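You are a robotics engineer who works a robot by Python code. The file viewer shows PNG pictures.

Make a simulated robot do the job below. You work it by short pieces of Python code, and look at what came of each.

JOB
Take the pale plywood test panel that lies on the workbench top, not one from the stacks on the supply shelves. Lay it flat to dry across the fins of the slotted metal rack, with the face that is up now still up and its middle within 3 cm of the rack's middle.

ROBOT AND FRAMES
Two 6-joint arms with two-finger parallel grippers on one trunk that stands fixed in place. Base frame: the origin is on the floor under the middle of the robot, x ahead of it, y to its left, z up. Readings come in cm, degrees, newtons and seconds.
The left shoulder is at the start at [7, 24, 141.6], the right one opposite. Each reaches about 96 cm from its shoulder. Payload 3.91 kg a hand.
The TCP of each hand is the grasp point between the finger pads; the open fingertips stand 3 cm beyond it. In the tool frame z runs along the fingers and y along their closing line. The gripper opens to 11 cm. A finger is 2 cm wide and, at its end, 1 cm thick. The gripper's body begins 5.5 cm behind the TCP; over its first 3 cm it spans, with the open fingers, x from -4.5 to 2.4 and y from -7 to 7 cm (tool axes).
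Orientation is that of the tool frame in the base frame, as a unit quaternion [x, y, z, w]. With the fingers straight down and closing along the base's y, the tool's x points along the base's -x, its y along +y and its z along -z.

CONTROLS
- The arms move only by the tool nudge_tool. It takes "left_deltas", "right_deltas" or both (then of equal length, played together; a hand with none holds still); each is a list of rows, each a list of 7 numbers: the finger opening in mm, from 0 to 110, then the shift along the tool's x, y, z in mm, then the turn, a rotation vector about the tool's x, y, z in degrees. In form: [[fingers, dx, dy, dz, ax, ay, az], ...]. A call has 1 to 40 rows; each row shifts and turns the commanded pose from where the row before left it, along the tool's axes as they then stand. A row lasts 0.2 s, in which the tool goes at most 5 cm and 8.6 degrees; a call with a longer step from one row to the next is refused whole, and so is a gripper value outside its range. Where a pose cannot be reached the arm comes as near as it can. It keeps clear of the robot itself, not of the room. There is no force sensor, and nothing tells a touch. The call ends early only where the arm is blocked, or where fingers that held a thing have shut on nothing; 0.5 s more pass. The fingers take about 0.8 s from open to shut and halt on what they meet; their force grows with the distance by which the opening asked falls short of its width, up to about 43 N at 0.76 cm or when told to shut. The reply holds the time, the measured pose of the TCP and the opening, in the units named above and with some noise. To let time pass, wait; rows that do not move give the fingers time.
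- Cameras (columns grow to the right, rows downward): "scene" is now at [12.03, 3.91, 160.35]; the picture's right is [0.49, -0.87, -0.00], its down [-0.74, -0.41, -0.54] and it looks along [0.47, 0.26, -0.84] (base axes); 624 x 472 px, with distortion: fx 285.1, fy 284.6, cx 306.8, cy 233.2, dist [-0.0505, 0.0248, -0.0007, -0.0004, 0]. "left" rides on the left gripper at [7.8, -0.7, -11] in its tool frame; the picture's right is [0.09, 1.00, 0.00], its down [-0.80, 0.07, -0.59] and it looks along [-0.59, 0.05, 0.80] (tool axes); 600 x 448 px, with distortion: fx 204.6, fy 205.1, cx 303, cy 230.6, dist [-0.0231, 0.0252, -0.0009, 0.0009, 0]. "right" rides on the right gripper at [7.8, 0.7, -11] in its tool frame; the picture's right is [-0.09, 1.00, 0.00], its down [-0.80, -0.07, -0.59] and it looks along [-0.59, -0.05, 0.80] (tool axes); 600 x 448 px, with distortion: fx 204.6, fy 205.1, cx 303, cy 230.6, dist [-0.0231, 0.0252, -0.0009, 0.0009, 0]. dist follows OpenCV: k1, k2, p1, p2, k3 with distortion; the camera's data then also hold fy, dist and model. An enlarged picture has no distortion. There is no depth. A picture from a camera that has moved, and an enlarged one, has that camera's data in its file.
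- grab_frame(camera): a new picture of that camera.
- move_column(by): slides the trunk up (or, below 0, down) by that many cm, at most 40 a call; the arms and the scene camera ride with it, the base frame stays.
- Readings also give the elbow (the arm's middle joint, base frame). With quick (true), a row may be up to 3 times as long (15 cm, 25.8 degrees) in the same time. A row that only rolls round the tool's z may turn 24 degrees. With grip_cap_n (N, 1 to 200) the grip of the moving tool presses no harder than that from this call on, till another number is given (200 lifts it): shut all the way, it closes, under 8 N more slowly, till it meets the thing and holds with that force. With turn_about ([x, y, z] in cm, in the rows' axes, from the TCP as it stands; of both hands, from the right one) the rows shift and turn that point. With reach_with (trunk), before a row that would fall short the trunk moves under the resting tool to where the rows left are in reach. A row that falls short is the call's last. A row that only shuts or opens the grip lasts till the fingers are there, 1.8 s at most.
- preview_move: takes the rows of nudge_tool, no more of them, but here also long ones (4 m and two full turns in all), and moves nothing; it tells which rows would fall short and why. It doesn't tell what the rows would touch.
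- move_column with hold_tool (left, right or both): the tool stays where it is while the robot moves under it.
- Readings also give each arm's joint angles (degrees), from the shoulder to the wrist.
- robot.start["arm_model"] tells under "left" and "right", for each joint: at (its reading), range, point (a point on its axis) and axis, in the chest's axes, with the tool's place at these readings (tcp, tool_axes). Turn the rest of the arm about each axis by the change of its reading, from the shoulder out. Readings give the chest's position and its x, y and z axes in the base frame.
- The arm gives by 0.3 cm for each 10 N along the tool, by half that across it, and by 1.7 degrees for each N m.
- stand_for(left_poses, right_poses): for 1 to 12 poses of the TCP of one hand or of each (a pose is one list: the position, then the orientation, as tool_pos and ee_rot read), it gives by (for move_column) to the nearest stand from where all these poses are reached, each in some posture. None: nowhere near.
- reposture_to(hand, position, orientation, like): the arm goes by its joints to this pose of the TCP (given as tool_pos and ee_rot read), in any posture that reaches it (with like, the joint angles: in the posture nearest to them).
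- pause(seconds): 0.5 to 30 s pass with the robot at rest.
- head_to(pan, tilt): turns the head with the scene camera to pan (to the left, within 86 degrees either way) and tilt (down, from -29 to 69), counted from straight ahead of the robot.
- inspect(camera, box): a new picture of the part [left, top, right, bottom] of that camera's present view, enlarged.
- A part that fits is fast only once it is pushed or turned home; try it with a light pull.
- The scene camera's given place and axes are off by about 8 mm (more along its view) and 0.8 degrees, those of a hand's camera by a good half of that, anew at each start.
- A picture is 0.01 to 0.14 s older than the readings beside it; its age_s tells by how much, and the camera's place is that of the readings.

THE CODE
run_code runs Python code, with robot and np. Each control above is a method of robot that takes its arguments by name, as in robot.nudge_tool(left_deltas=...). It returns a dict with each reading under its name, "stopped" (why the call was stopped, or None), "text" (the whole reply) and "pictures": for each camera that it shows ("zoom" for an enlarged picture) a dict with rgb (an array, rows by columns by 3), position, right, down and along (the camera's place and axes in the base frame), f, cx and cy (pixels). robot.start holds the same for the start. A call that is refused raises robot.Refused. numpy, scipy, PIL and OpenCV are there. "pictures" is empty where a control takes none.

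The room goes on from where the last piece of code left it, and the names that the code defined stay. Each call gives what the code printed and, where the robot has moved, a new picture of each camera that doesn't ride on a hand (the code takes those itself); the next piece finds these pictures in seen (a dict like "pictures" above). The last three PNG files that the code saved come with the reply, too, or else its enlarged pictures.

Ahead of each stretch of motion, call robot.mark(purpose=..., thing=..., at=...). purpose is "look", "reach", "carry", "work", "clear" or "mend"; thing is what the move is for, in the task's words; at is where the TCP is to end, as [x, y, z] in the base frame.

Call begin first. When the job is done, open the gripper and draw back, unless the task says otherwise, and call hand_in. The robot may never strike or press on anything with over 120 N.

Request:
begin()

```text
The code runs in /workdir/runs/start0.
time: 0.0
left_tool_pos: [41.44, 49.42, 114.46]
left_ee_rot: [0.0, 1.0, -0.001, -0.001]
left_finger_gap: 11.02
left_joint angles: [-5.1, 79.1, 0.0, 118.3, 77.9, -90.5, 27.7]
left_elbow: [7.88, 64.2, 133.54]
right_tool_pos: [72.54, -23.84, 110.2]
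right_ee_rot: [0.001, 1.0, -0.001, 0.0]
right_finger_gap: 10.99
right_joint angles: [48.0, 0.1, 0.0, 67.7, 0.1, -115.5, 0.0]
right_elbow: [38.89, -24.08, 115.52]
trunk travel left (down, up): [-91.1, 2.9]
chest position: [0.37, 0.28, 141.52]
chest axes: [[1.0, 0.0, -0.0029], [0.0, 1.0, -0.0014], [0.0029, 0.0014, 1.0]]
head pan, tilt: [29.3, 57.4]
at 0 s; pictures: scene
```

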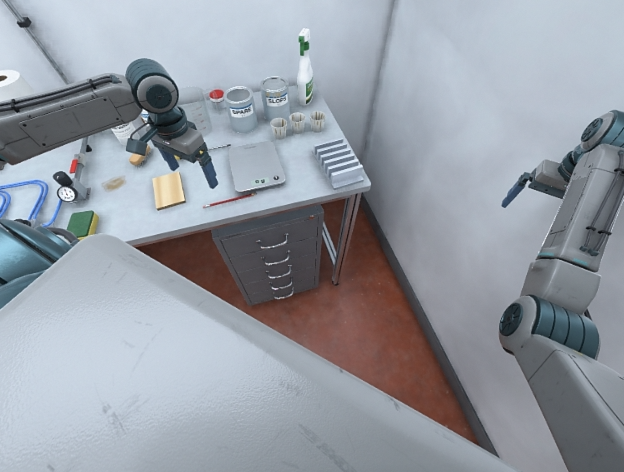

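```python
from PIL import Image
import pprint
s=robot.start
print({k:v for k,v in s.items() if k not in('pictures',)})
p=s['pictures']['scene']; print({k:v for k,v in p.items() if k!='rgb'})
def save(p,name,sc=1):
    im=Image.fromarray(p['rgb'])
    if sc!=1: im=im.resize((im.width*sc,im.height*sc),Image.LANCZOS)
    im.save(name)
a=robot.inspect(camera='scene',box=[110,130,250,236]); z1=a['pictures']['zoom']; print({k:v for k,v in z1.items() if k!='rgb'}, z1['rgb'].shape)
a=robot.inspect(camera='scene',box=[280,115,400,205]); z2=a['pictures']['zoom']
l=robot.grab_frame(camera='left'); L0=l['pictures']['left']; print({k:v for k,v in L0.items() if k!='rgb'})
save(z1,'z1.png');save(z2,'z2.png');save(L0,'L0.png',2)
```

```text
{'stopped': None, 'text': 'time: 0.0\nleft_tool_pos: [41.44, 49.42, 114.46]\nleft_ee_rot: [0.0, 1.0, -0.001, -0.001]\nleft_finger_gap: 11.02\nleft_joint angles: [-5.1, 79.1, 0.0, 118.3, 77.9, -90.5, 27.7]\nleft_elbow: [7.88, 64.2, 133.54]\nright_tool_pos: [72.54, -23.84, 110.2]\nright_ee_rot: [0.001, 1.0, -0.001, 0.0]\nright_finger_gap: 10.99\nright_joint angles: [48.0, 0.1, 0.0, 67.7, 0.1, -115.5, 0.0]\nright_elbow: [38.89, -24.08, 115.52]\ntrunk travel left (down, up): [-91.1, 2.9]\nchest position: [0.37, 0.28, 141.52]\nchest axes: [[1.0, 0.0, -0.0029], [0.0, 1.0, -0.0014], [0.0029, 0.0014, 1.0]]\nhead pan, tilt: [29.3, 57.4]', 'time': 0.0, 'left_tool_pos': [41.44, 49.42, 114.46], 'left_ee_rot': [0.0, 1.0, -0.001, -0.001], 'left_finger_gap': 11.02, 'left_joint angles': [-5.1, 79.1, 0.0, 118.3, 77.9, -90.5, 27.7], 'left_elbow': [7.88, 64.2, 133.54], 'right_tool_pos': [72.54, -23.84, 110.2], 'right_ee_rot': [0.001, 1.0, -0.001, 0.0], 'right_finger_gap': 10.99, 'right_joint angles': [48.0, 0.1, 0.0, 67.7, 0.1, -115.5, 0.0], 'right_elbow': [38.89, -24.08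, 115.52], 'trunk travel left (down, up)': [-91.1, 2.9], 'chest position': [0.37, 0.28, 141.52], 'chest axes': [[1.0, 0.0, -0.0029], [0.0, 1.0, -0.0014], [0.0029, 0.0014, 1.0]], 'head pan, tilt': [29.3, 57.4], 'arm_model': {'left': {'at': [-5.14, 79.11, 0.0, 118.31, 77.92, -90.53, 27.75], 'range': [[-66.0, 170.0], [-23.0, 147.0], [0.0, 0.0], [2.0, 144.0], [-164.0, 164.0], [-115.0, 115.0], [-172.0, 172.0]], 'point': [[6.59, 16.38, 0.11], [6.59, 23.8, 0.12], [6.38, 35.88, -2.17], [7.91, 64.07, -7.71], [19.02, 60.43, -7.98], [40.68, 49.03, -7.68], [40.7, 49.04, -13.18]], 'axis': [[0.0, -1.0, -0.0014], [0.9962, 0.0001, -0.0867], [0.0, 0.0, 0.0], [-0.0852, -0.1875, -0.9786], [-0.8849, 0.4657, -0.0122], [-0.4657, -0.885, -0.0037], [-0.0043, -0.0019, 1.0]], 'slides': [False, False, False, False, False, False, False], 'tcp': [40.76, 49.07, -26.68], 'tool_axes': [[-1.0, 0.0002, -0.0043], [0.0001, 1.0, 0.0019], [0.0043, 0.0019, -1.0]]}, 'right': {'at': [48.0, 0.06, 0.0, 67.73, 0.07, -115.53, 0.02], 'range': [[-66.0, 170.0], [-23.0, 147.0], [0.0, 0.0], [2.0, 144.0], [-164.0, 164.0], [-115.0, 115.0], [-172.0, 172.0]], 'point': [[6.59, -16.78, 0.06], [6.59, -24.2, 0.05], [15.75, -24.2, -8.15], [38.47, -24.21, -25.8], [49.7, -24.22, -22.57], [71.73, -24.24, -11.88], [71.76, -24.23, -17.38]], 'axis': [[0.0, -1.0, -0.0014], [-0.667, 0.0011, -0.7451], [0.0, 0.0, 0.0], [-0.0007, -1.0, -0.0008], [0.8996, -0.001, 0.4367], [-0.0002, -1.0, -0.0019], [0.0064, 0.0019, -1.0]], 'slides': [False, False, False, False, False, False, False], 'tcp': [71.85, -24.21, -30.88], 'tool_axes': [[-1.0, 0.0006, -0.0064], [0.0006, 1.0, 0.0019], [0.0064, 0.0019, -1.0]]}}}
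{'position': array([ 12.03,   3.91, 160.35]), 'right': array([ 4.890e-01, -8.723e-01, -2.000e-04]), 'down': array([-0.7363, -0.4127, -0.5362]), 'along': array([ 0.4676,  0.2623, -0.8441]), 'f': 285.1, 'cx': 306.8, 'cy': 233.2, 'fy': 284.6, 'dist': array([-0.0505,  0.0248, -0.0007, -0.0004,  0.    ]), 'model': 'radial', 'age_s': 0.092}
{'position': array([ 12.03,   3.91, 160.35]), 'right': array([ 4.890e-01, -8.723e-01, -2.000e-04]), 'down': array([-0.7363, -0.4127, -0.5362]), 'along': array([ 0.4676,  0.2623, -0.8441]), 'f': 1235.4, 'cx': 870.4, 'cy': 457.6, 'age_s': 0.092} (471, 624, 3)
{'position': array([ 33.65,  48.65, 125.39]), 'right': array([-9.000e-02,  9.959e-01, -9.000e-04]), 'down': array([0.8019, 0.073 , 0.5929]), 'along': array([ 0.5906,  0.0527, -0.8052]), 'f': 204.6, 'cx': 303.0, 'cy': 230.6, 'fy': 205.1, 'dist': array([-0.0231,  0.0252, -0.0009,  0.0009,  0.    ]), 'model': 'radial', 'age_s': 0.094}
at 0 s; pictures: z1.png, z2.png, L0.png
```

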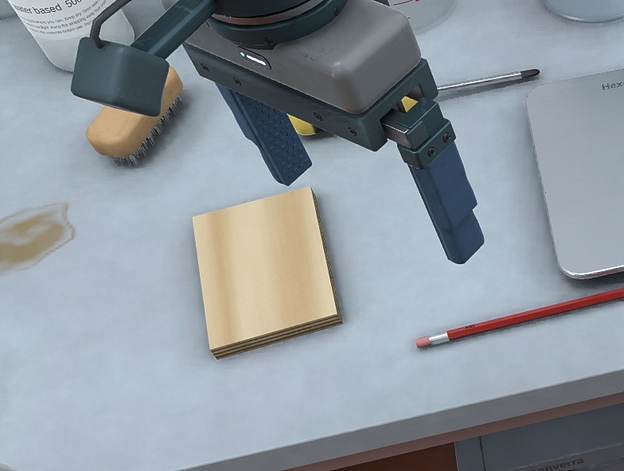

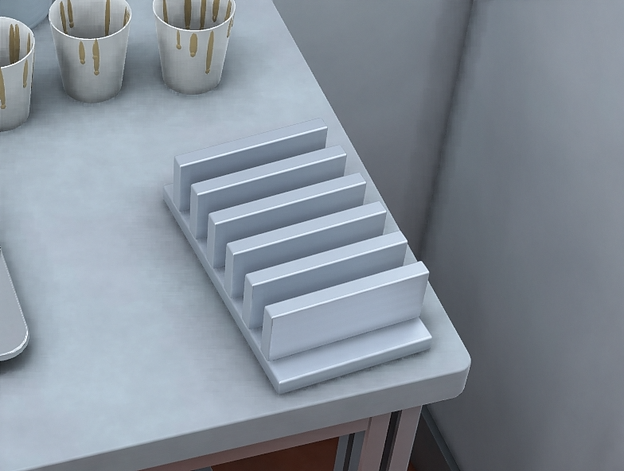

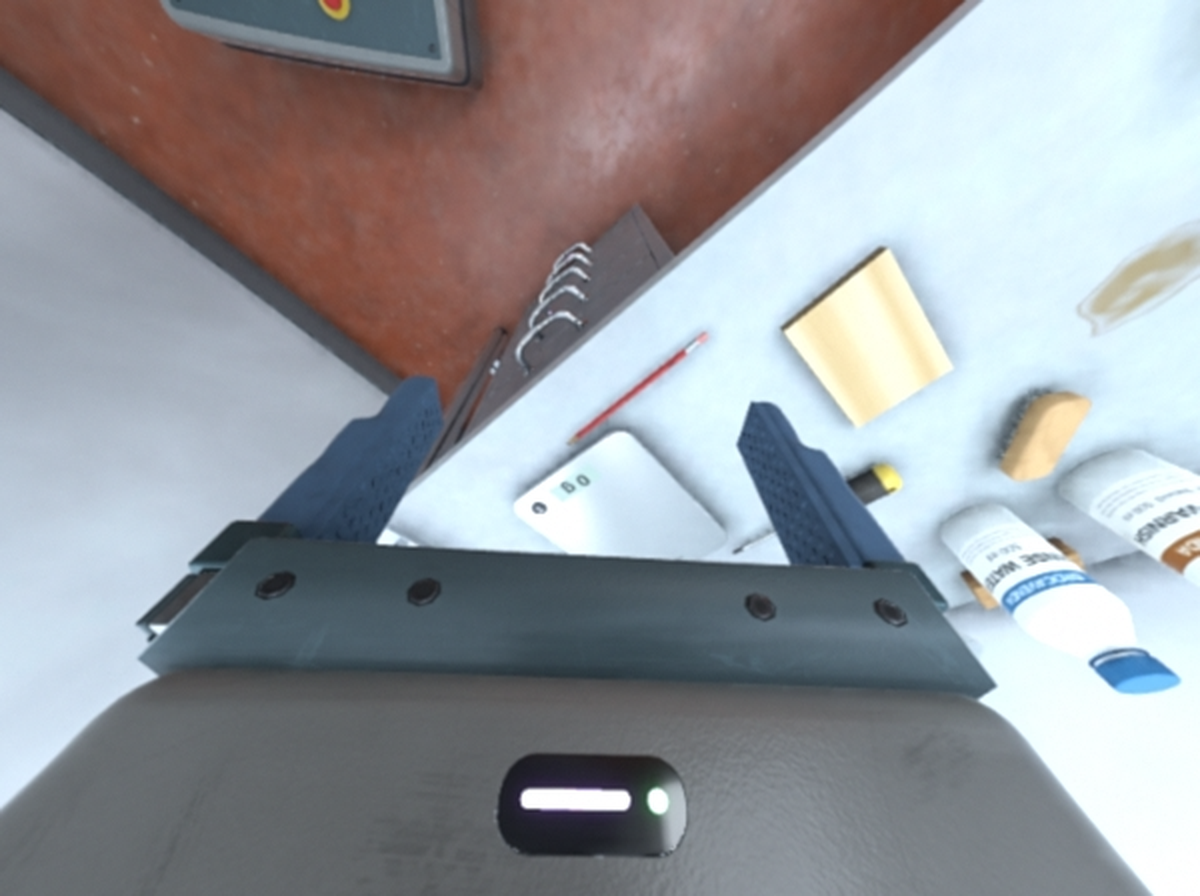

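```python
zs=robot.inspect(camera='scene',box=[117,151,221,229])['pictures']['zoom']
zl=robot.inspect(camera='left',box=[364,116,504,220])['pictures']['zoom']
R0=robot.grab_frame(camera='right')['pictures']['right']
save(zs,'zs.png',2);save(zl,'zl.png',2);save(R0,'R0.png',1)
print(zs['rgb'].shape,zl['rgb'].shape)
```

```text
(471, 624, 3) (447, 600, 3)
at 0 s; pictures: zs.png, zl.png, R0.png
```

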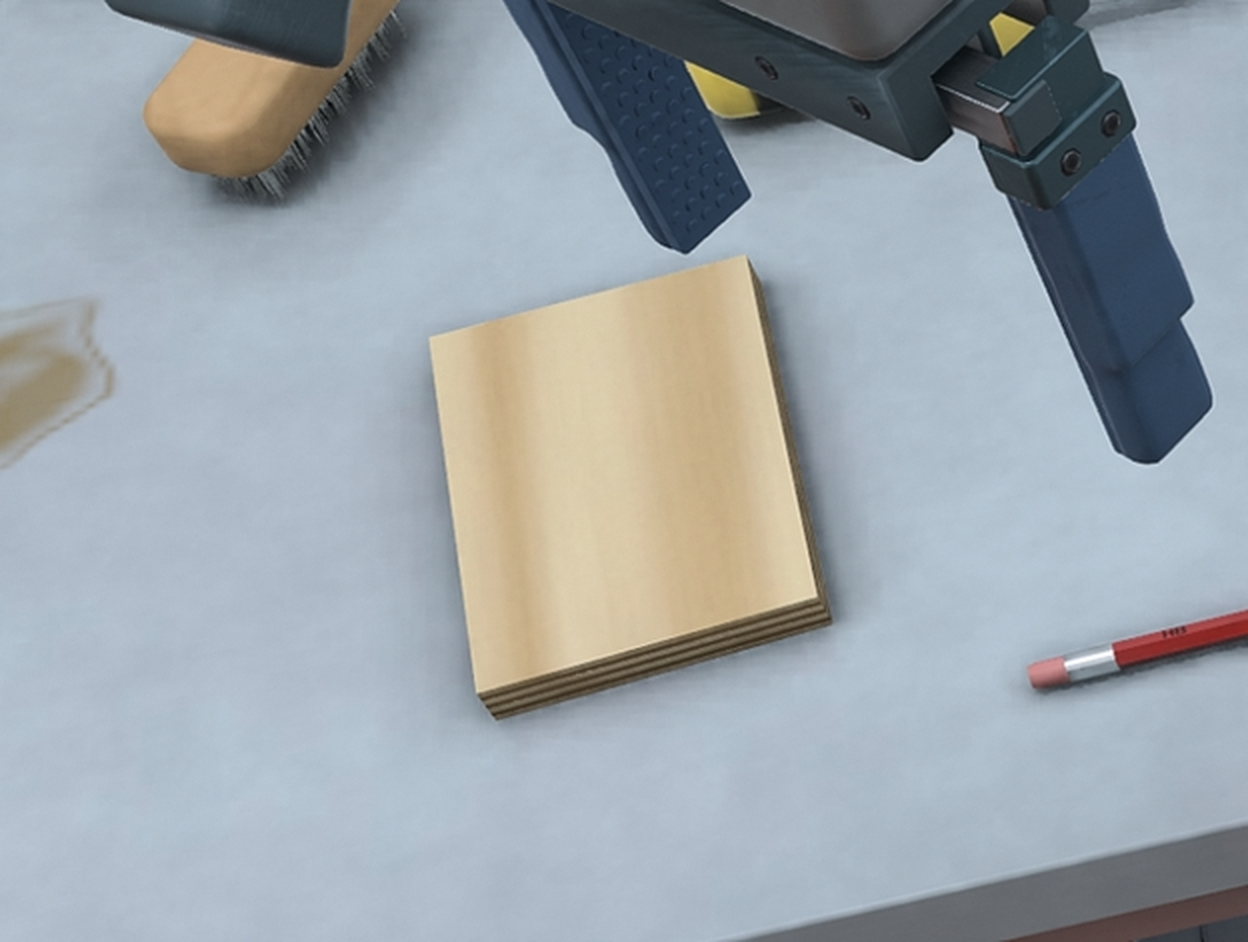

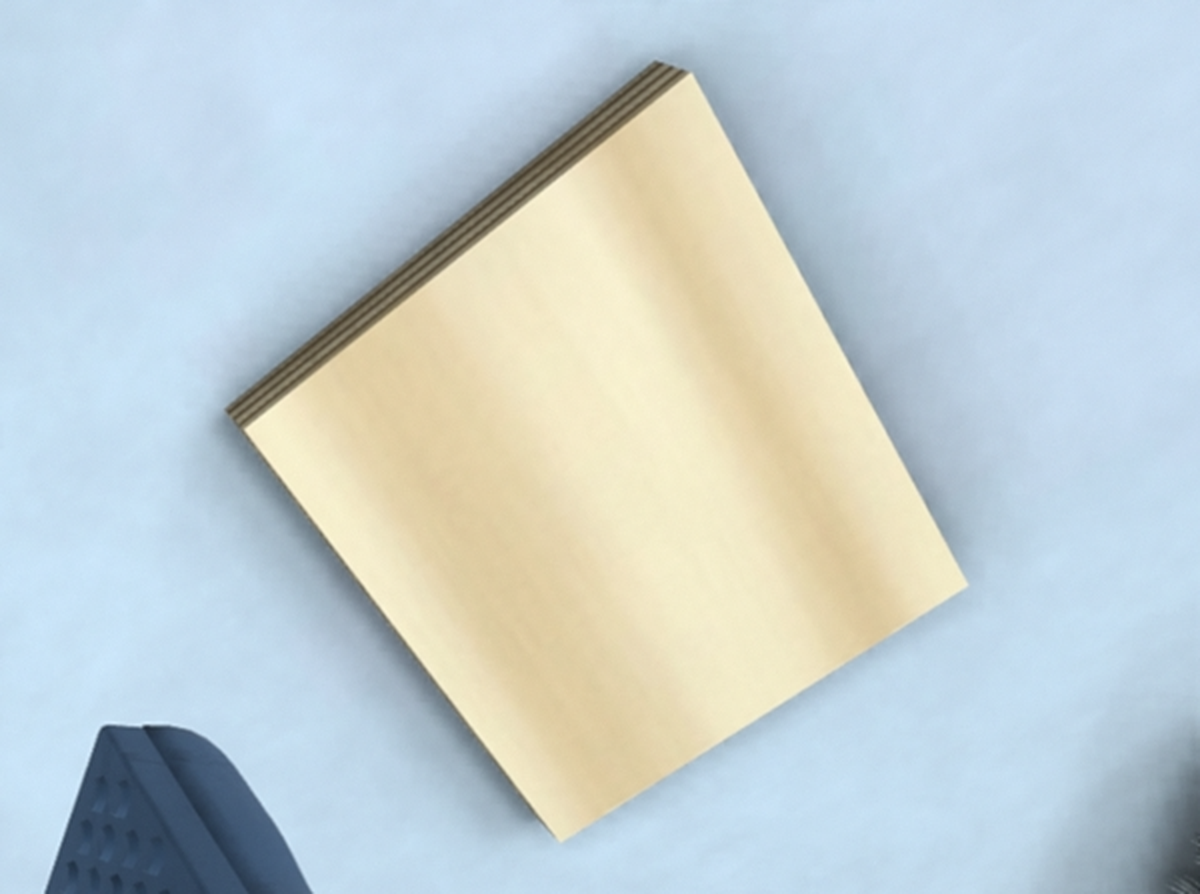

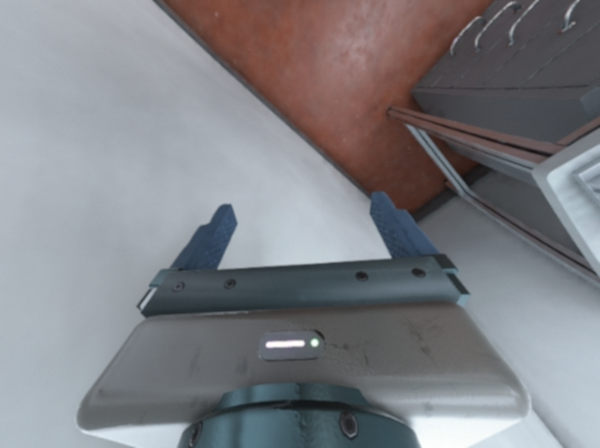

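```python
import cv2
def ray(p,u,v):
    if 'dist' in p and p.get('dist') is not None:
        K=np.array([[p['f'],0,p['cx']],[0,p.get('fy',p['f']),p['cy']],[0,0,1]])
        x,y=cv2.undistortPoints(np.array([[[u,v]]],float),K,np.array(p['dist'],float))[0,0]
    else:
        x=(u-p['cx'])/p['f'];y=(v-p['cy'])/p['f']
    d=x*np.array(p['right'])+y*np.array(p['down'])+np.array(p['along'])
    return np.array(p['position'],float),d/np.linalg.norm(d)
def r2(p,u,v,sc=2): return ray(p,(u+.5)/sc-.5,(v+.5)/sc-.5)
def tri(*rs):
    A=sum(np.eye(3)-np.outer(d,d) for o,d in rs);b=sum((np.eye(3)-np.outer(d,d))@o for o,d in rs)
    x=np.linalg.solve(A,b);return x,[round(float(np.linalg.norm(np.cross(x-o,d))),2) for o,d in rs]
def onz(r,z):
    o,d=r;return o+d*(z-o[2])/d[2]
np.set_printoptions(precision=2,suppress=True)
S=[(476,694),(818,597),(747,256),(430,338),(497,720),(831,623)]
Lp=[(692,73),(244,429),(559,842),(968,585),(657,60),(226,409)]
P=[]
for a,b in zip(S,Lp):
    x,e=tri(r2(zs,*a),r2(zl,*b));P.append(x);print(x,e)
P=np.array(P)
for i in range(4): d=P[(i+1)%4]-P[i];print(np.linalg.norm(d),np.degrees(np.arctan2(d[1],d[0])))
print(P[:4].mean(0))
zr=robot.inspect(camera='scene',box=[288,126,392,204])['pictures']['zoom']
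zrr=robot.inspect(camera='right',box=[460,120,600,260])['pictures']['zoom']
zrl=robot.inspect(camera='left',box=[160,230,260,305])['pictures']['zoom']
save(zr,'zr.png',2);save(zrr,'zrr.png',2);save(zrl,'zrl.png',2)
```

```text
[36.91 72.57 88.25] [0.64, 0.64]
[43.33 65.06 90.63] [0.77, 0.77]
[50.26 72.86 93.74] [0.75, 0.75]
[47.22 86.53 85.49] [0.7, 0.7]
[36.87 72.37 87.27] [0.62, 0.62]
[43.29 65.06 89.55] [0.77, 0.77]
10.165453659379274 -49.49372938366329
10.88771309161953 48.39942391344516
16.2494525982341 102.55298261181672
17.563538367291663 -126.43927106913848
[44.43 74.25 89.53]
at 0 s; pictures: zr.png, zrr.png, zrl.png
```

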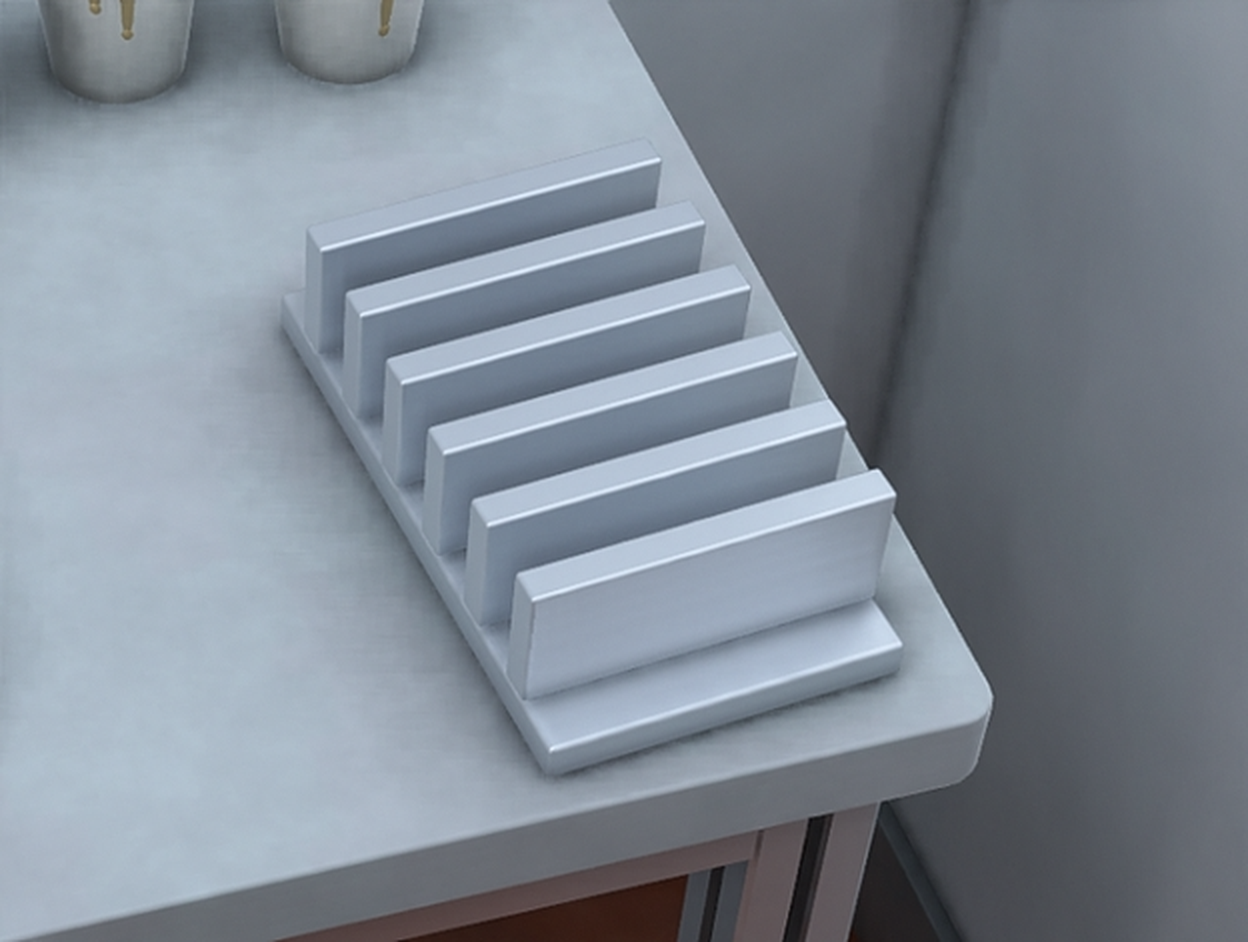

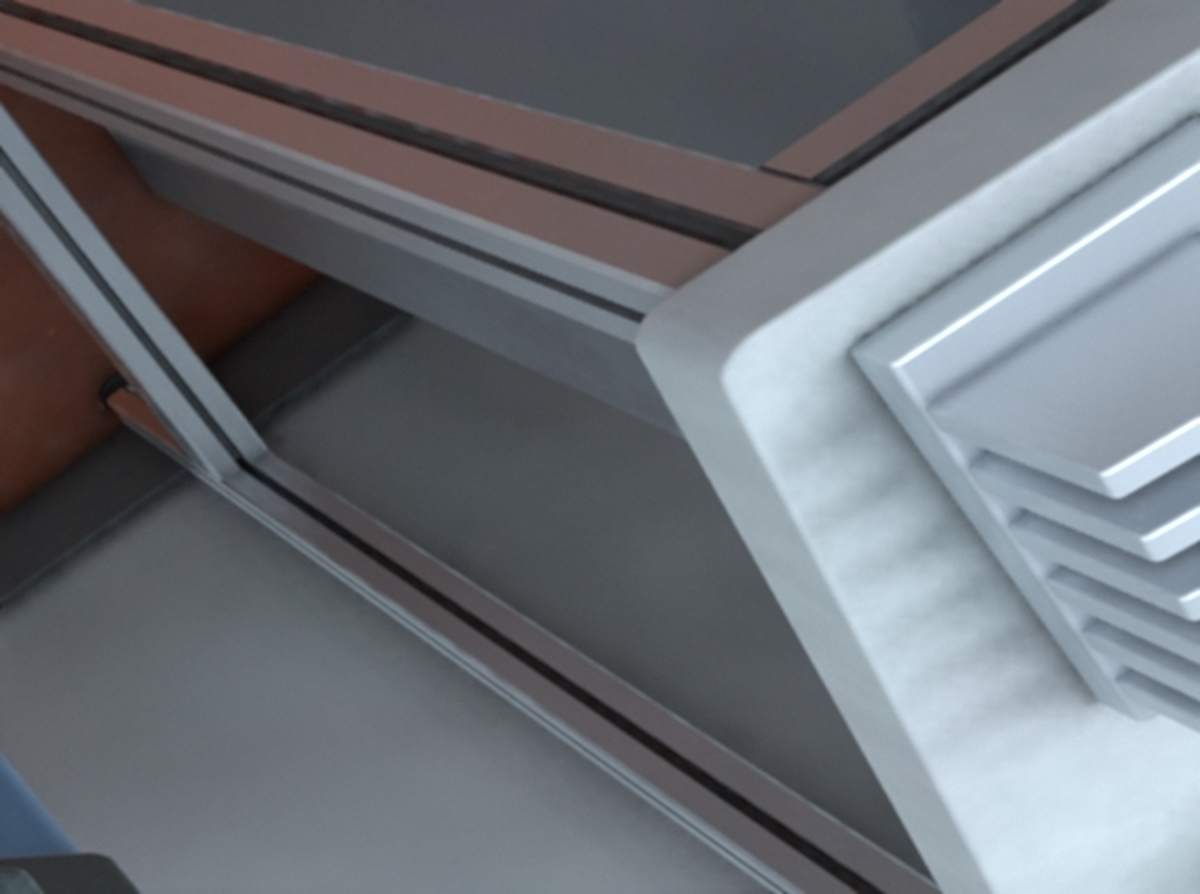

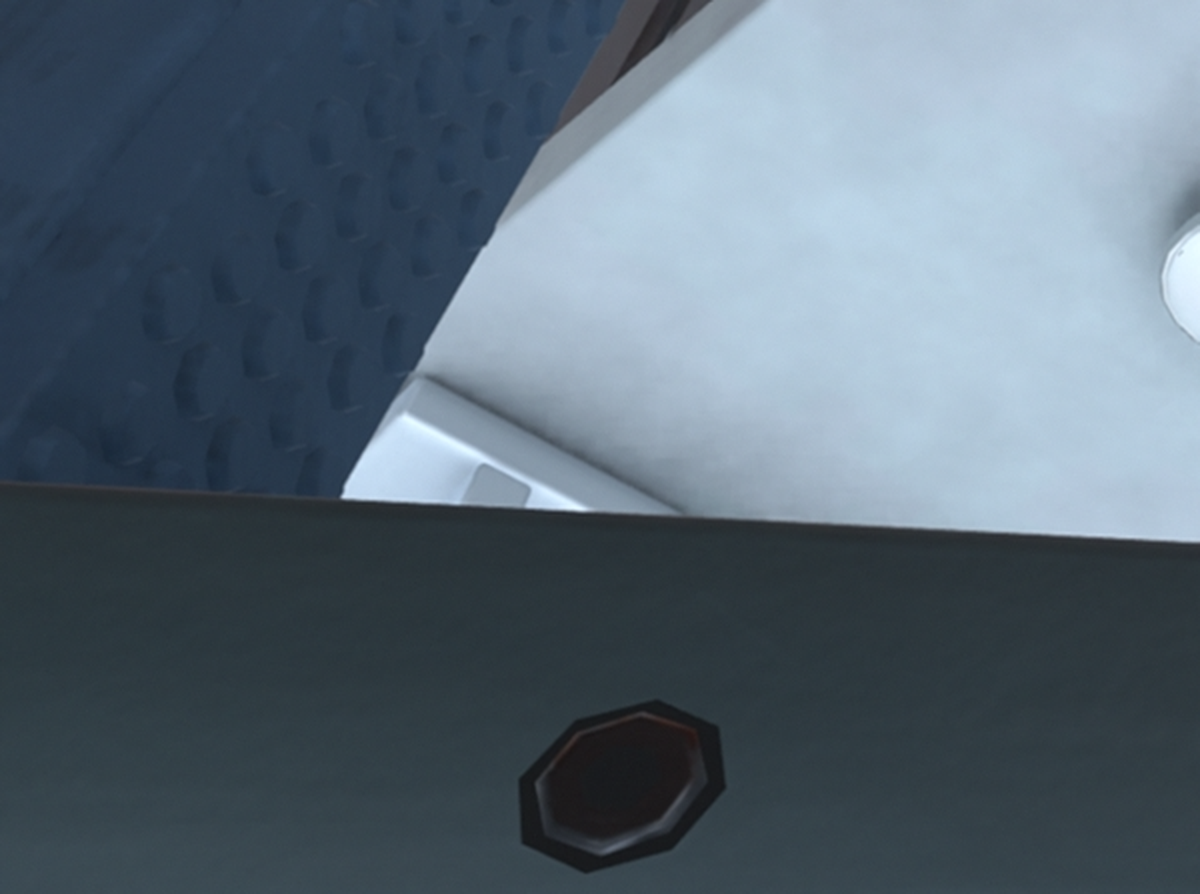

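```python
print('right/scene')
for a,b in [((900,643),(895,365)),((895,495),(1112,482)),((846,424),(1150,545)),((797,353),(1188,603)),((899,672),(852,350))]:
    print(tri(r2(zr,*a),r2(zrr,*b)))
print('left/scene')
for a,b in [((551,753),(405,414)),((551,776),(421,375))]:
    print(tri(r2(zr,*a),r2(zrl,*b)))
for z in (86,88,90,92,94):
    A=np.array([onz(r2(zs,*a),z) for a in S[:4]]);B=np.array([onz(r2(zl,*a),z) for a in Lp[:4]])
    for Q in (A,B):
        print(z,Q.mean(0),[(round(np.linalg.norm(Q[(i+1)%4]-Q[i]),2),round(np.degrees(np.arctan2(*(Q[(i+1)%4]-Q[i])[1::-1])),1)) for i in range(4)])
```

```text
right/scene
(array([82.  , 20.55, 87.4 ]), [0.44, 0.44])
(array([83.2 , 21.95, 91.78]), [0.58, 0.58])
(array([85.17, 24.3 , 91.76]), [0.59, 0.59])
(array([87.15, 26.72, 91.75]), [0.56, 0.56])
(array([81.93, 20.37, 86.39]), [0.48, 0.48])
left/scene
(array([69.93, 26.22, 91.58]), [0.56, 0.56])
(array([69.91, 26.14, 90.61]), [0.5, 0.5])
86 [45.51 77.88 86.  ] [(np.float64(9.48), np.float64(-39.1)), (np.float64(14.48), np.float64(50.8)), (np.float64(9.42), np.float64(140.6)), (np.float64(14.53), np.float64(-129.4))]
86 [46.52 76.3  86.  ] [(np.float64(10.19), np.float64(-39.6)), (np.float64(15.61), np.float64(50.6)), (np.float64(10.15), np.float64(140.4)), (np.float64(15.62), np.float64(-129.6))]
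88 [44.61 75.89 88.  ] [(np.float64(9.22), np.float64(-39.1)), (np.float64(14.09), np.float64(50.8)), (np.float64(9.17), np.float64(140.6)), (np.float64(14.14), np.float64(-129.4))]
88 [45.86 74.89 88.  ] [(np.float64(9.67), np.float64(-39.6)), (np.float64(14.82), np.float64(50.6)), (np.float64(9.63), np.float64(140.4)), (np.float64(14.82), np.float64(-129.6))]
90 [43.71 73.9  90.  ] [(np.float64(8.97), np.float64(-39.1)), (np.float64(13.7), np.float64(50.8)), (np.float64(8.92), np.float64(140.6)), (np.float64(13.75), np.float64(-129.4))]
90 [45.21 73.49 90.  ] [(np.float64(9.16), np.float64(-39.6)), (np.float64(14.03), np.float64(50.6)), (np.float64(9.12), np.float64(140.4)), (np.float64(14.03), np.float64(-129.6))]
92 [42.81 71.91 92.  ] [(np.float64(8.71), np.float64(-39.1)), (np.float64(13.31), np.float64(50.8)), (np.float64(8.66), np.float64(140.6)), (np.float64(13.36), np.float64(-129.4))]
92 [44.56 72.08 92.  ] [(np.float64(8.64), np.float64(-39.6)), (np.float64(13.23), np.float64(50.6)), (np.float64(8.6), np.float64(140.4)), (np.float64(13.24), np.float64(-129.6))]
94 [41.91 69.92 94.  ] [(np.float64(8.46), np.float64(-39.1)), (np.float64(12.92), np.float64(50.8)), (np.float64(8.41), np.float64(140.6)), (np.float64(12.97), np.float64(-129.4))]
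94 [43.9  70.68 94.  ] [(np.float64(8.12), np.float64(-39.6)), (np.float64(12.44), np.float64(50.6)), (np.float64(8.09), np.float64(140.4)), (np.float64(12.45), np.float64(-129.6))]
at 0 s; pictures: none, as the robot has not moved
```

```python
fl1=robot.inspect(camera='left',box=[160,175,260,250])['pictures']['zoom']
fl2=robot.inspect(camera='left',box=[335,185,435,260])['pictures']['zoom']
fs=robot.inspect(camera='scene',box=[480,145,584,223])['pictures']['zoom']
save(fl1,'a.png',2);save(fl2,'b.png',2);save(fs,'c.png',2)
from scipy.spatial.transform import Rotation as Rot
def proj(p,X,sc=2):
    d=np.array(X)-p['position'];x=d@p['right']/(d@p['along']);y=d@p['down']/(d@p['along'])
    if 'dist' in p:
        k1,k2,p1,p2,_=p['dist'];r=x*x+y*y;k=1+k1*r+k2*r*r
        x,y=x*k+2*p1*x*y+p2*(r+2*x*x),y*k+p1*(r+2*y*y)+2*p2*x*y
    return (np.array([x*p['f']+p['cx'],y*p.get('fy',p['f'])+p['cy']])+.5)*sc-.5
TL=np.array(s['left_tool_pos']);RL=Rot.from_quat(s['left_ee_rot'])
TR=np.array(s['right_tool_pos']);RR=Rot.from_quat(s['right_ee_rot'])
for y in (-5.5,5.5):
  for x in (-1,1):
    X=TL+RL.apply([x,y,3]);print(x,y,proj(fl1 if y<0 else fl2,X),proj(zs,X),proj(fs,TR+RR.apply([x,y,3])))
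```

```text
-1 -5.5 [884.49 427.16] [1243.75  345.87] [959.53 895.23]
1 -5.5 [848.26 148.52] [1179.36  411.64] [952.84 968.24]
-1 5.5 [415.59 431.12] [824.23 154.77] [368.85 682.55]
1 5.5 [504.22 171.96] [756.79 215.09] [354.2  749.41]
at 0 s; pictures: a.png, b.png, c.png
```

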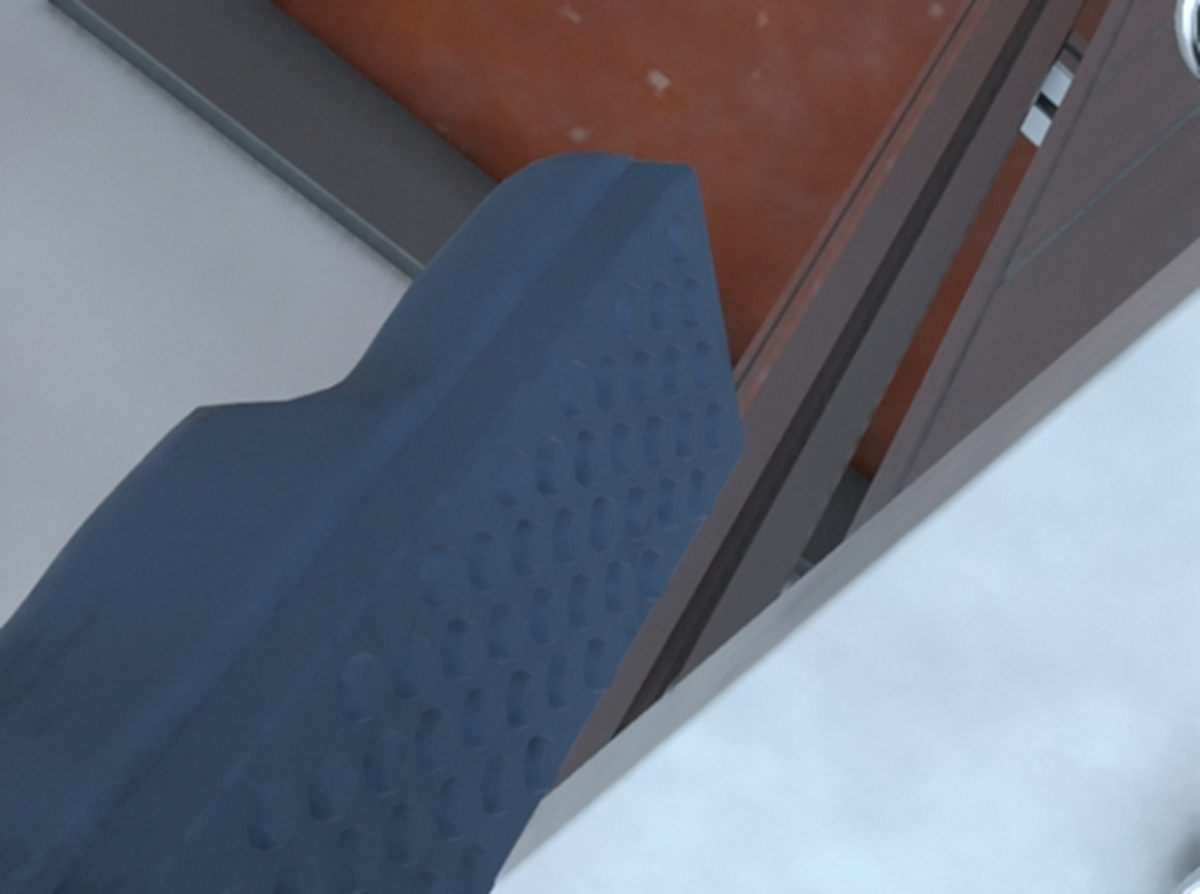

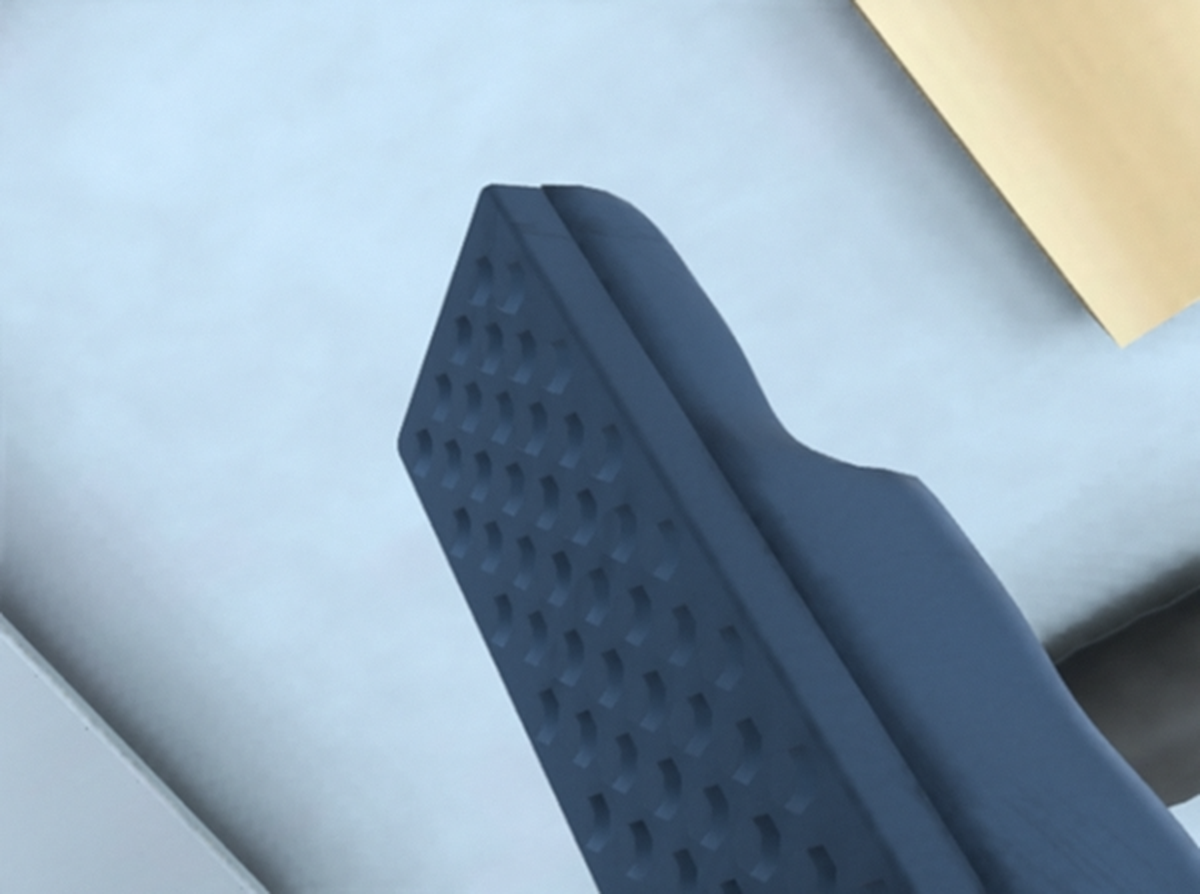

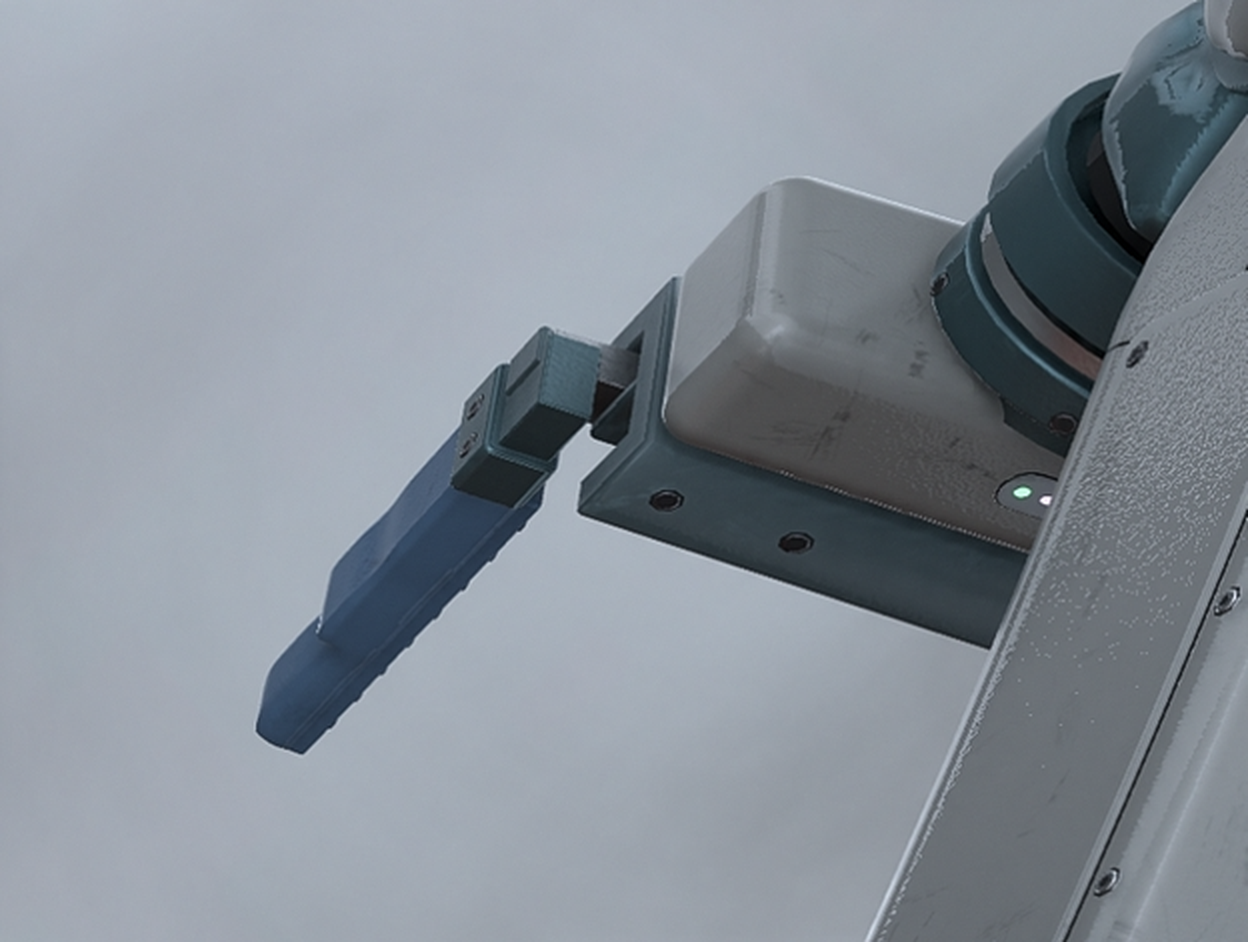

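```python
fr=robot.inspect(camera='right',box=[205,130,405,280])['pictures']['zoom']
ps=robot.inspect(camera='scene',box=[195,140,299,218])['pictures']['zoom']
pl=robot.inspect(camera='left',box=[230,155,390,275])['pictures']['zoom']
save(fr,'a.png',2);save(ps,'b.png',2);save(pl,'c.png',2)
```

```text
at 0 s; pictures: a.png, b.png, c.png
```

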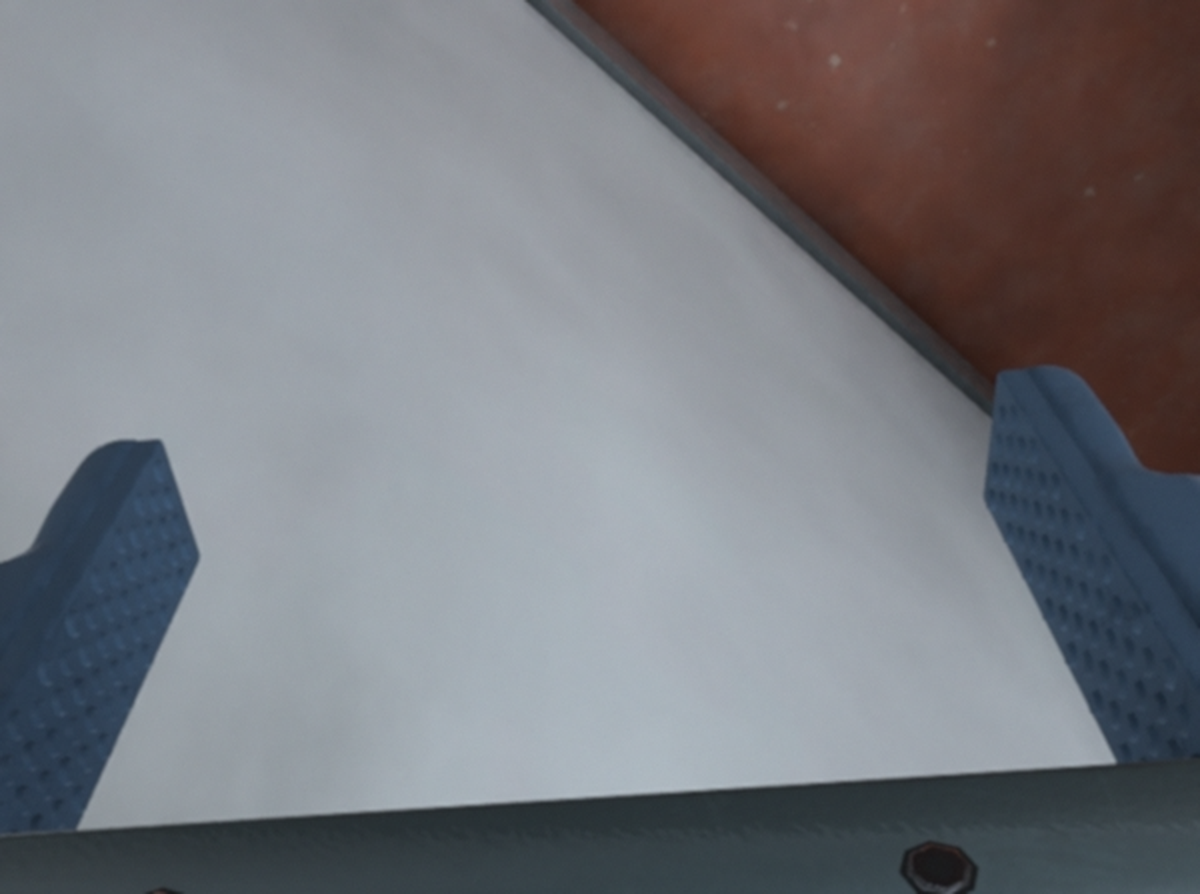

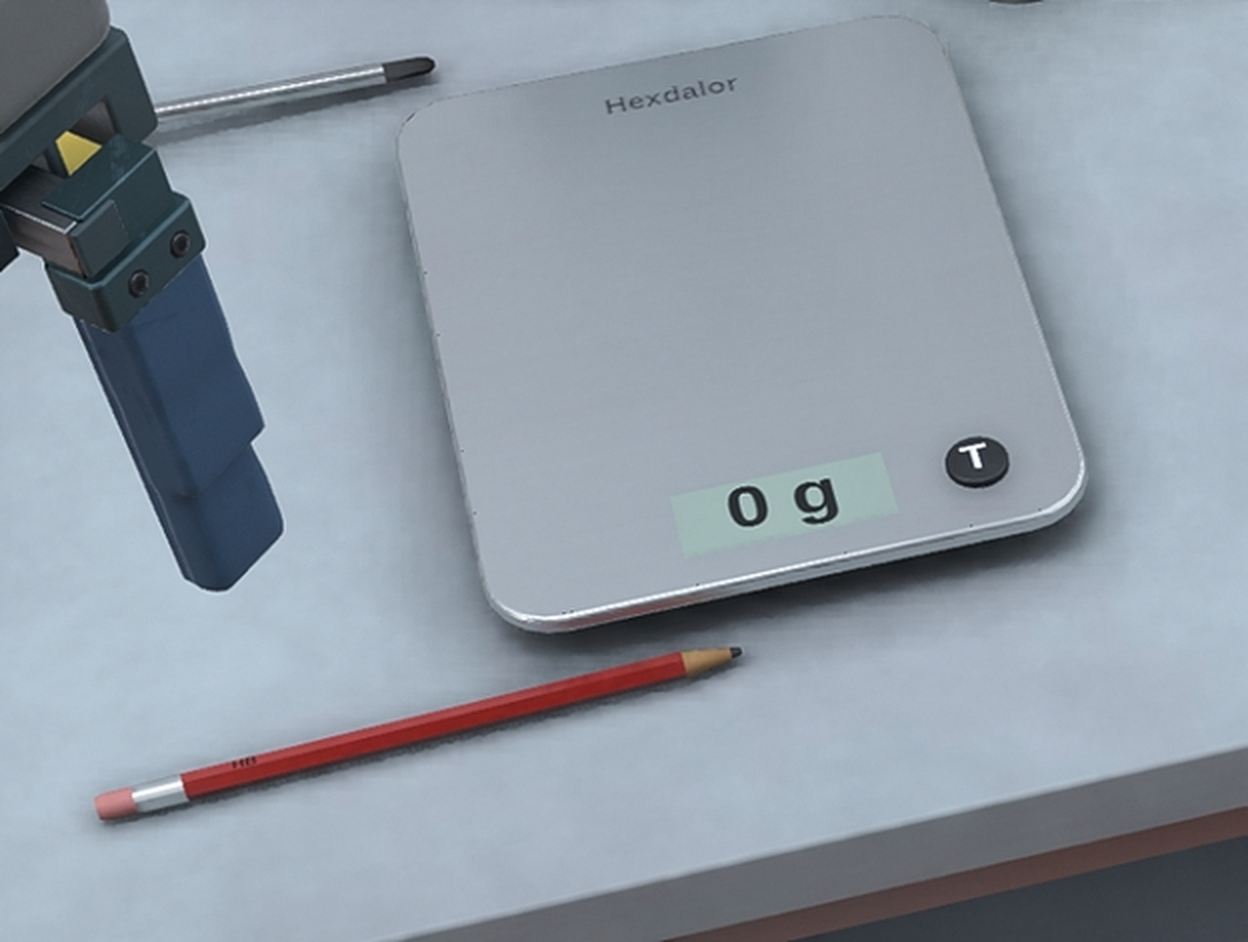

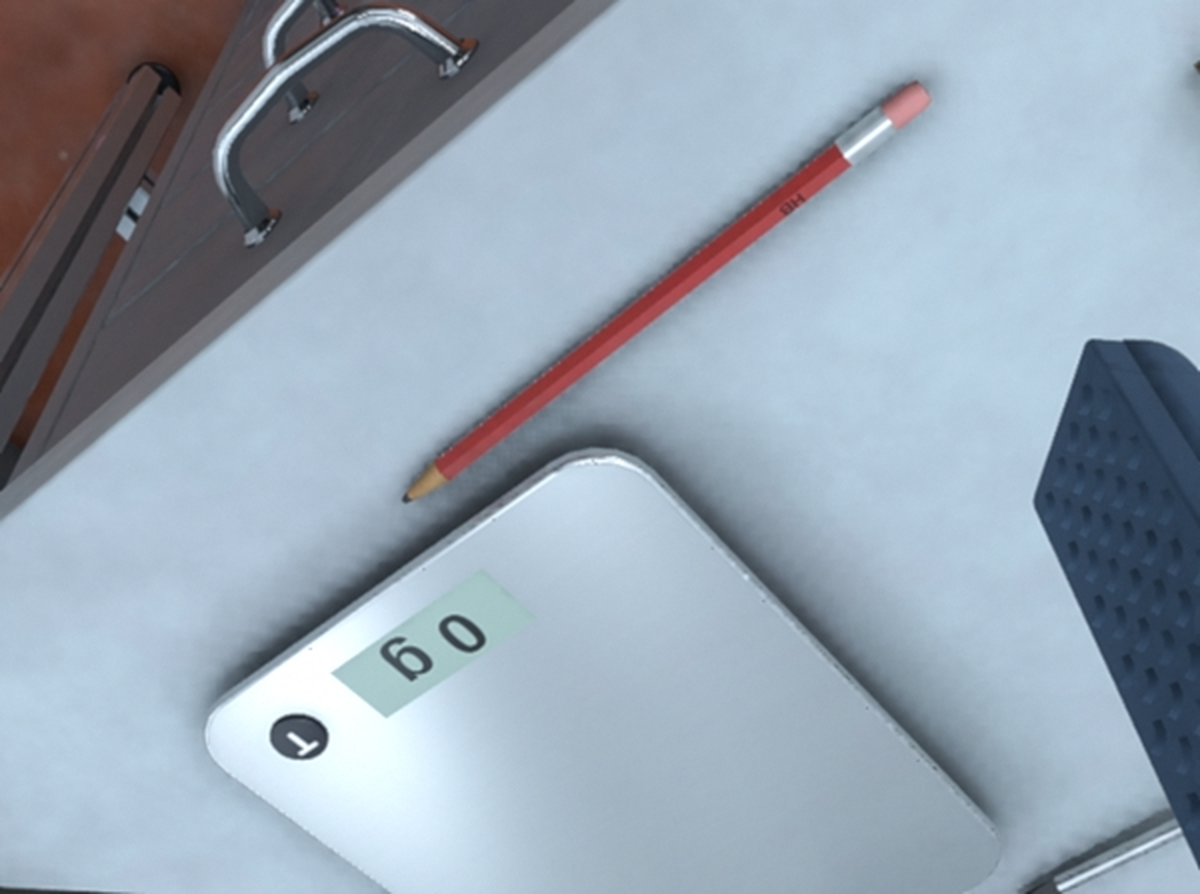

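```python
from scipy.optimize import least_squares
def corr(p,e):
    M=np.array([p['right'],p['down'],p['along']]).T
    M2=M@Rot.from_rotvec(np.radians(e[3:])).as_matrix()
    q=dict(p);q['position']=p['position']+M@e[:3];q['right'],q['down'],q['along']=M2.T;return q
V=dict(es=np.zeros(6),el=np.zeros(6),er=np.zeros(6),H=[88.],pan=[45,74,50.6,14,9,1.2],rack=[82,32,50.6,20,12,1.,5.,3.1,1.,0.],pen=[55,45,45,58],fw=[1.,3.],disp=[58,45,62,41,63,43,59,47,90])
def unpack(x):
    o={};i=0
    for k,v in V.items(): o[k]=x[i:i+len(v)];i+=len(v)
    return o
def loc(c,a,b,z):
    t=np.radians(c[2]);return np.array([c[0]+a*np.cos(t)-b*np.sin(t),c[1]+a*np.sin(t)+b*np.cos(t),z])
def panp(a,b,top): return lambda v: loc(v['pan'],a*v['pan'][3]/2,b*v['pan'][4]/2,v['H'][0]+top*v['pan'][5])
def basep(a,b,top): return lambda v: loc(v['rack'],a*v['rack'][3]/2,b*v['rack'][4]/2,v['H'][0]+top*v['rack'][5])
def finp(i,b,side=-1,top=1): return lambda v: loc(v['rack'],(i-2.5)*v['rack'][7]+side*v['rack'][8]/2+v['rack'][9],b*v['rack'][4]/2,v['H'][0]+(v['rack'][6] if top else v['rack'][5]))
def tip(T,R,x,y): return lambda v: T+R.apply([x*v['fw'][0],y,v['fw'][1]])
OBS=[]
pc=[(-1,1,1),(-1,-1,1),(1,-1,1),(1,1,1),(-1,1,0),(-1,-1,0)]
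for c,a,b in zip(pc,S,Lp): OBS+=[(zs,'es',panp(*c),a,2),(zl,'el',panp(*c),b,2)]
for c,a in [((-1,1,1),(551,753)),((-1,1,0),(551,776)),((-1,-1,1),(902,643)),((-1,-1,0),(899,672)),((1,1,1),(283,298))]: OBS.append((zr,'es',basep(*c),a,4))
for c,a in [((-1,1,1),(405,414)),((-1,1,0),(421,373))]: OBS.append((zrl,'el',basep(*c),a,5))
for c,a in [((-1,-1,1),(895,365)),((-1,-1,0),(850,350))]: OBS.append((zrr,'er',basep(*c),a,5))
for i,a in enumerate([(533,602),(487,527),(443,453),(401,383),(361,315),(322,251)]): OBS.append((zr,'es',finp(i,1),a,3))
for i,a in enumerate([(896,495),(846,424),(797,353),(750,287),(705,222),(661,159)]): OBS.append((zr,'es',finp(i,-1),a,3))
OBS+=[(zr,'es',finp(0,1,1),(516,573),3),(zr,'es',finp(0,-1,1),(878,468),3),(zr,'es',finp(5,1,1),(307,228),3),(zr,'es',finp(0,1,-1,0),(526,698),3)]
for i,a in enumerate([(1106,480),(1147,543),(1185,601)]): OBS.append((zrr,'er',finp(i,-1),a,6))
OBS+=[(fl1,'el',tip(TL,RL,1,-5.5),(695,165),6),(fl1,'el',tip(TL,RL,-1,-5.5),(746,443),6),(fl2,'el',tip(TL,RL,1,5.5),(485,182),6),(fl2,'el',tip(TL,RL,-1,5.5),(396,445),6)]
OBS+=[(fr,'er',tip(TR,RR,1,-5.5),(161,439),3),(fr,'er',tip(TR,RR,-1,-5.5),(200,557),3),(fr,'er',tip(TR,RR,1,5.5),(998,372),3),(fr,'er',tip(TR,RR,-1,5.5),(984,499),3)]
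OBS+=[(zs,'es',tip(TL,RL,1,5.5),(686,255),4),(zs,'es',tip(TL,RL,-1,5.5),(752,196),4),(zs,'es',tip(TL,RL,1,-5.5),(1114,452),5),(fs,'es',tip(TR,RR,1,5.5),(303,755),5)]
pt=lambda v:np.array([*v['pen'][:2],v['H'][0]+.37]);pe=lambda v:np.array([*v['pen'][2:],v['H'][0]+.37])
OBS+=[(ps,'es',pt,(742,652),3),(pl,'el',pt,(403,500),3),(ps,'es',pe,(185,788),4),(pl,'el',pe,(843,154),4)]
for i,(a,b) in enumerate([((686,559),(482,569)),((899,512),(331,673)),((881,452),(386,717)),((671,497),(536,616))]):
    f=lambda v,i=i:np.array([*v['disp'][2*i:2*i+2],v['disp'][8]]);OBS+=[(ps,'es',f,a,3),(pl,'el',f,b,3)]
def res(x):
    v=unpack(x);r=[]
    for p,k,f,uv,sg in OBS: r+=list((proj(corr(p,v[k]),f(v))-uv)/sg)
    r+=list(v['es']/[.6,.6,1.4,.6,.6,.6])+list(v['el']/[.35,.35,.8,.35,.35,.35])+list(v['er']/[.35,.35,.8,.35,.35,.35])+[(v['fw'][0]-1)/.1,(v['fw'][1]-3)/.1]
    return np.array(r)
def fit():
    so=least_squares(res,np.concatenate([np.array(v,float) for v in V.values()]))
    v=unpack(so.x);sd=unpack(np.sqrt(np.diag(np.linalg.inv(so.jac.T@so.jac))))
    for k in v: print(k,v[k],sd[k])
    print('rms',np.sqrt(np.mean(so.fun**2)),np.abs(so.fun).max(),np.abs(so.fun).argmax()//2,len(OBS));return v
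v=fit()
```

```text
es [ 0.61 -0.4   0.39  0.23  0.39  0.53] [0.23 0.23 0.12 0.19 0.14 0.08]
el [ 0.49 -0.31  1.02 -0.42 -0.02  0.39] [0.05 0.08 0.09 0.18 0.17 0.1 ]
er [ 0.2  -0.23 -0.61  0.32  0.09 -0.07] [0.06 0.1  0.1  0.28 0.17 0.13]
H [88.64] [0.17]
pan [45.71 73.67 50.21 13.86  8.97  1.14] [0.09 0.17 0.15 0.09 0.05 0.05]
rack [82.75 29.82 50.17 19.65 10.92  1.08  5.    2.99  1.07  0.19] [0.17 0.12 0.18 0.2  0.05 0.09 0.1  0.02 0.07 0.12]
pen [58.46 47.23 47.41 57.58] [0.12 0.1  0.11 0.12]
fw [0.95 2.97] [0.01 0.1 ]
disp [59.58 49.57 63.81 45.36 65.46 47.02 61.21 51.21 90.46] [0.12 0.1  0.14 0.1  0.14 0.11 0.13 0.11 0.17]
rms 0.4225280573327483 1.3948674300564141 67 64
at 0 s; pictures: none, as the robot has not moved
```

```python
def ori(head,tilt=0):
    # fingers down, leaning away along heading by tilt; camera on robot's side
    return Rot.from_euler('z',head,degrees=True)*Rot.from_euler('y',180-tilt,degrees=True)
def tcp_from_tip(tipp,R): return np.array(tipp)-R.apply([0,0,3.])
for tilt in (0,5,10,15,20,25):
    R=ori(50.2,tilt)
    g=tcp_from_tip([45.7,73.7,88.9],R);pl_=tcp_from_tip([82.85,29.95,93.9],R)
    poses=[list(map(float,[*q,*R.as_quat()])) for q in (g,g+[0,0,10],pl_,pl_+[0,0,6])]
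    r=robot.stand_for(left_poses=poses);print(tilt,R.apply([0,0,1]),r['text'])
```

```text
0 [ 0.  0. -1.] by: None
5 [ 0.06  0.07 -1.  ] by: None
10 [ 0.11  0.13 -0.98] by: None
15 [ 0.17  0.2  -0.97] by: None
20 [ 0.22  0.26 -0.94] by: None
25 [ 0.27  0.32 -0.91] by: None
at 0 s; pictures: scene
```

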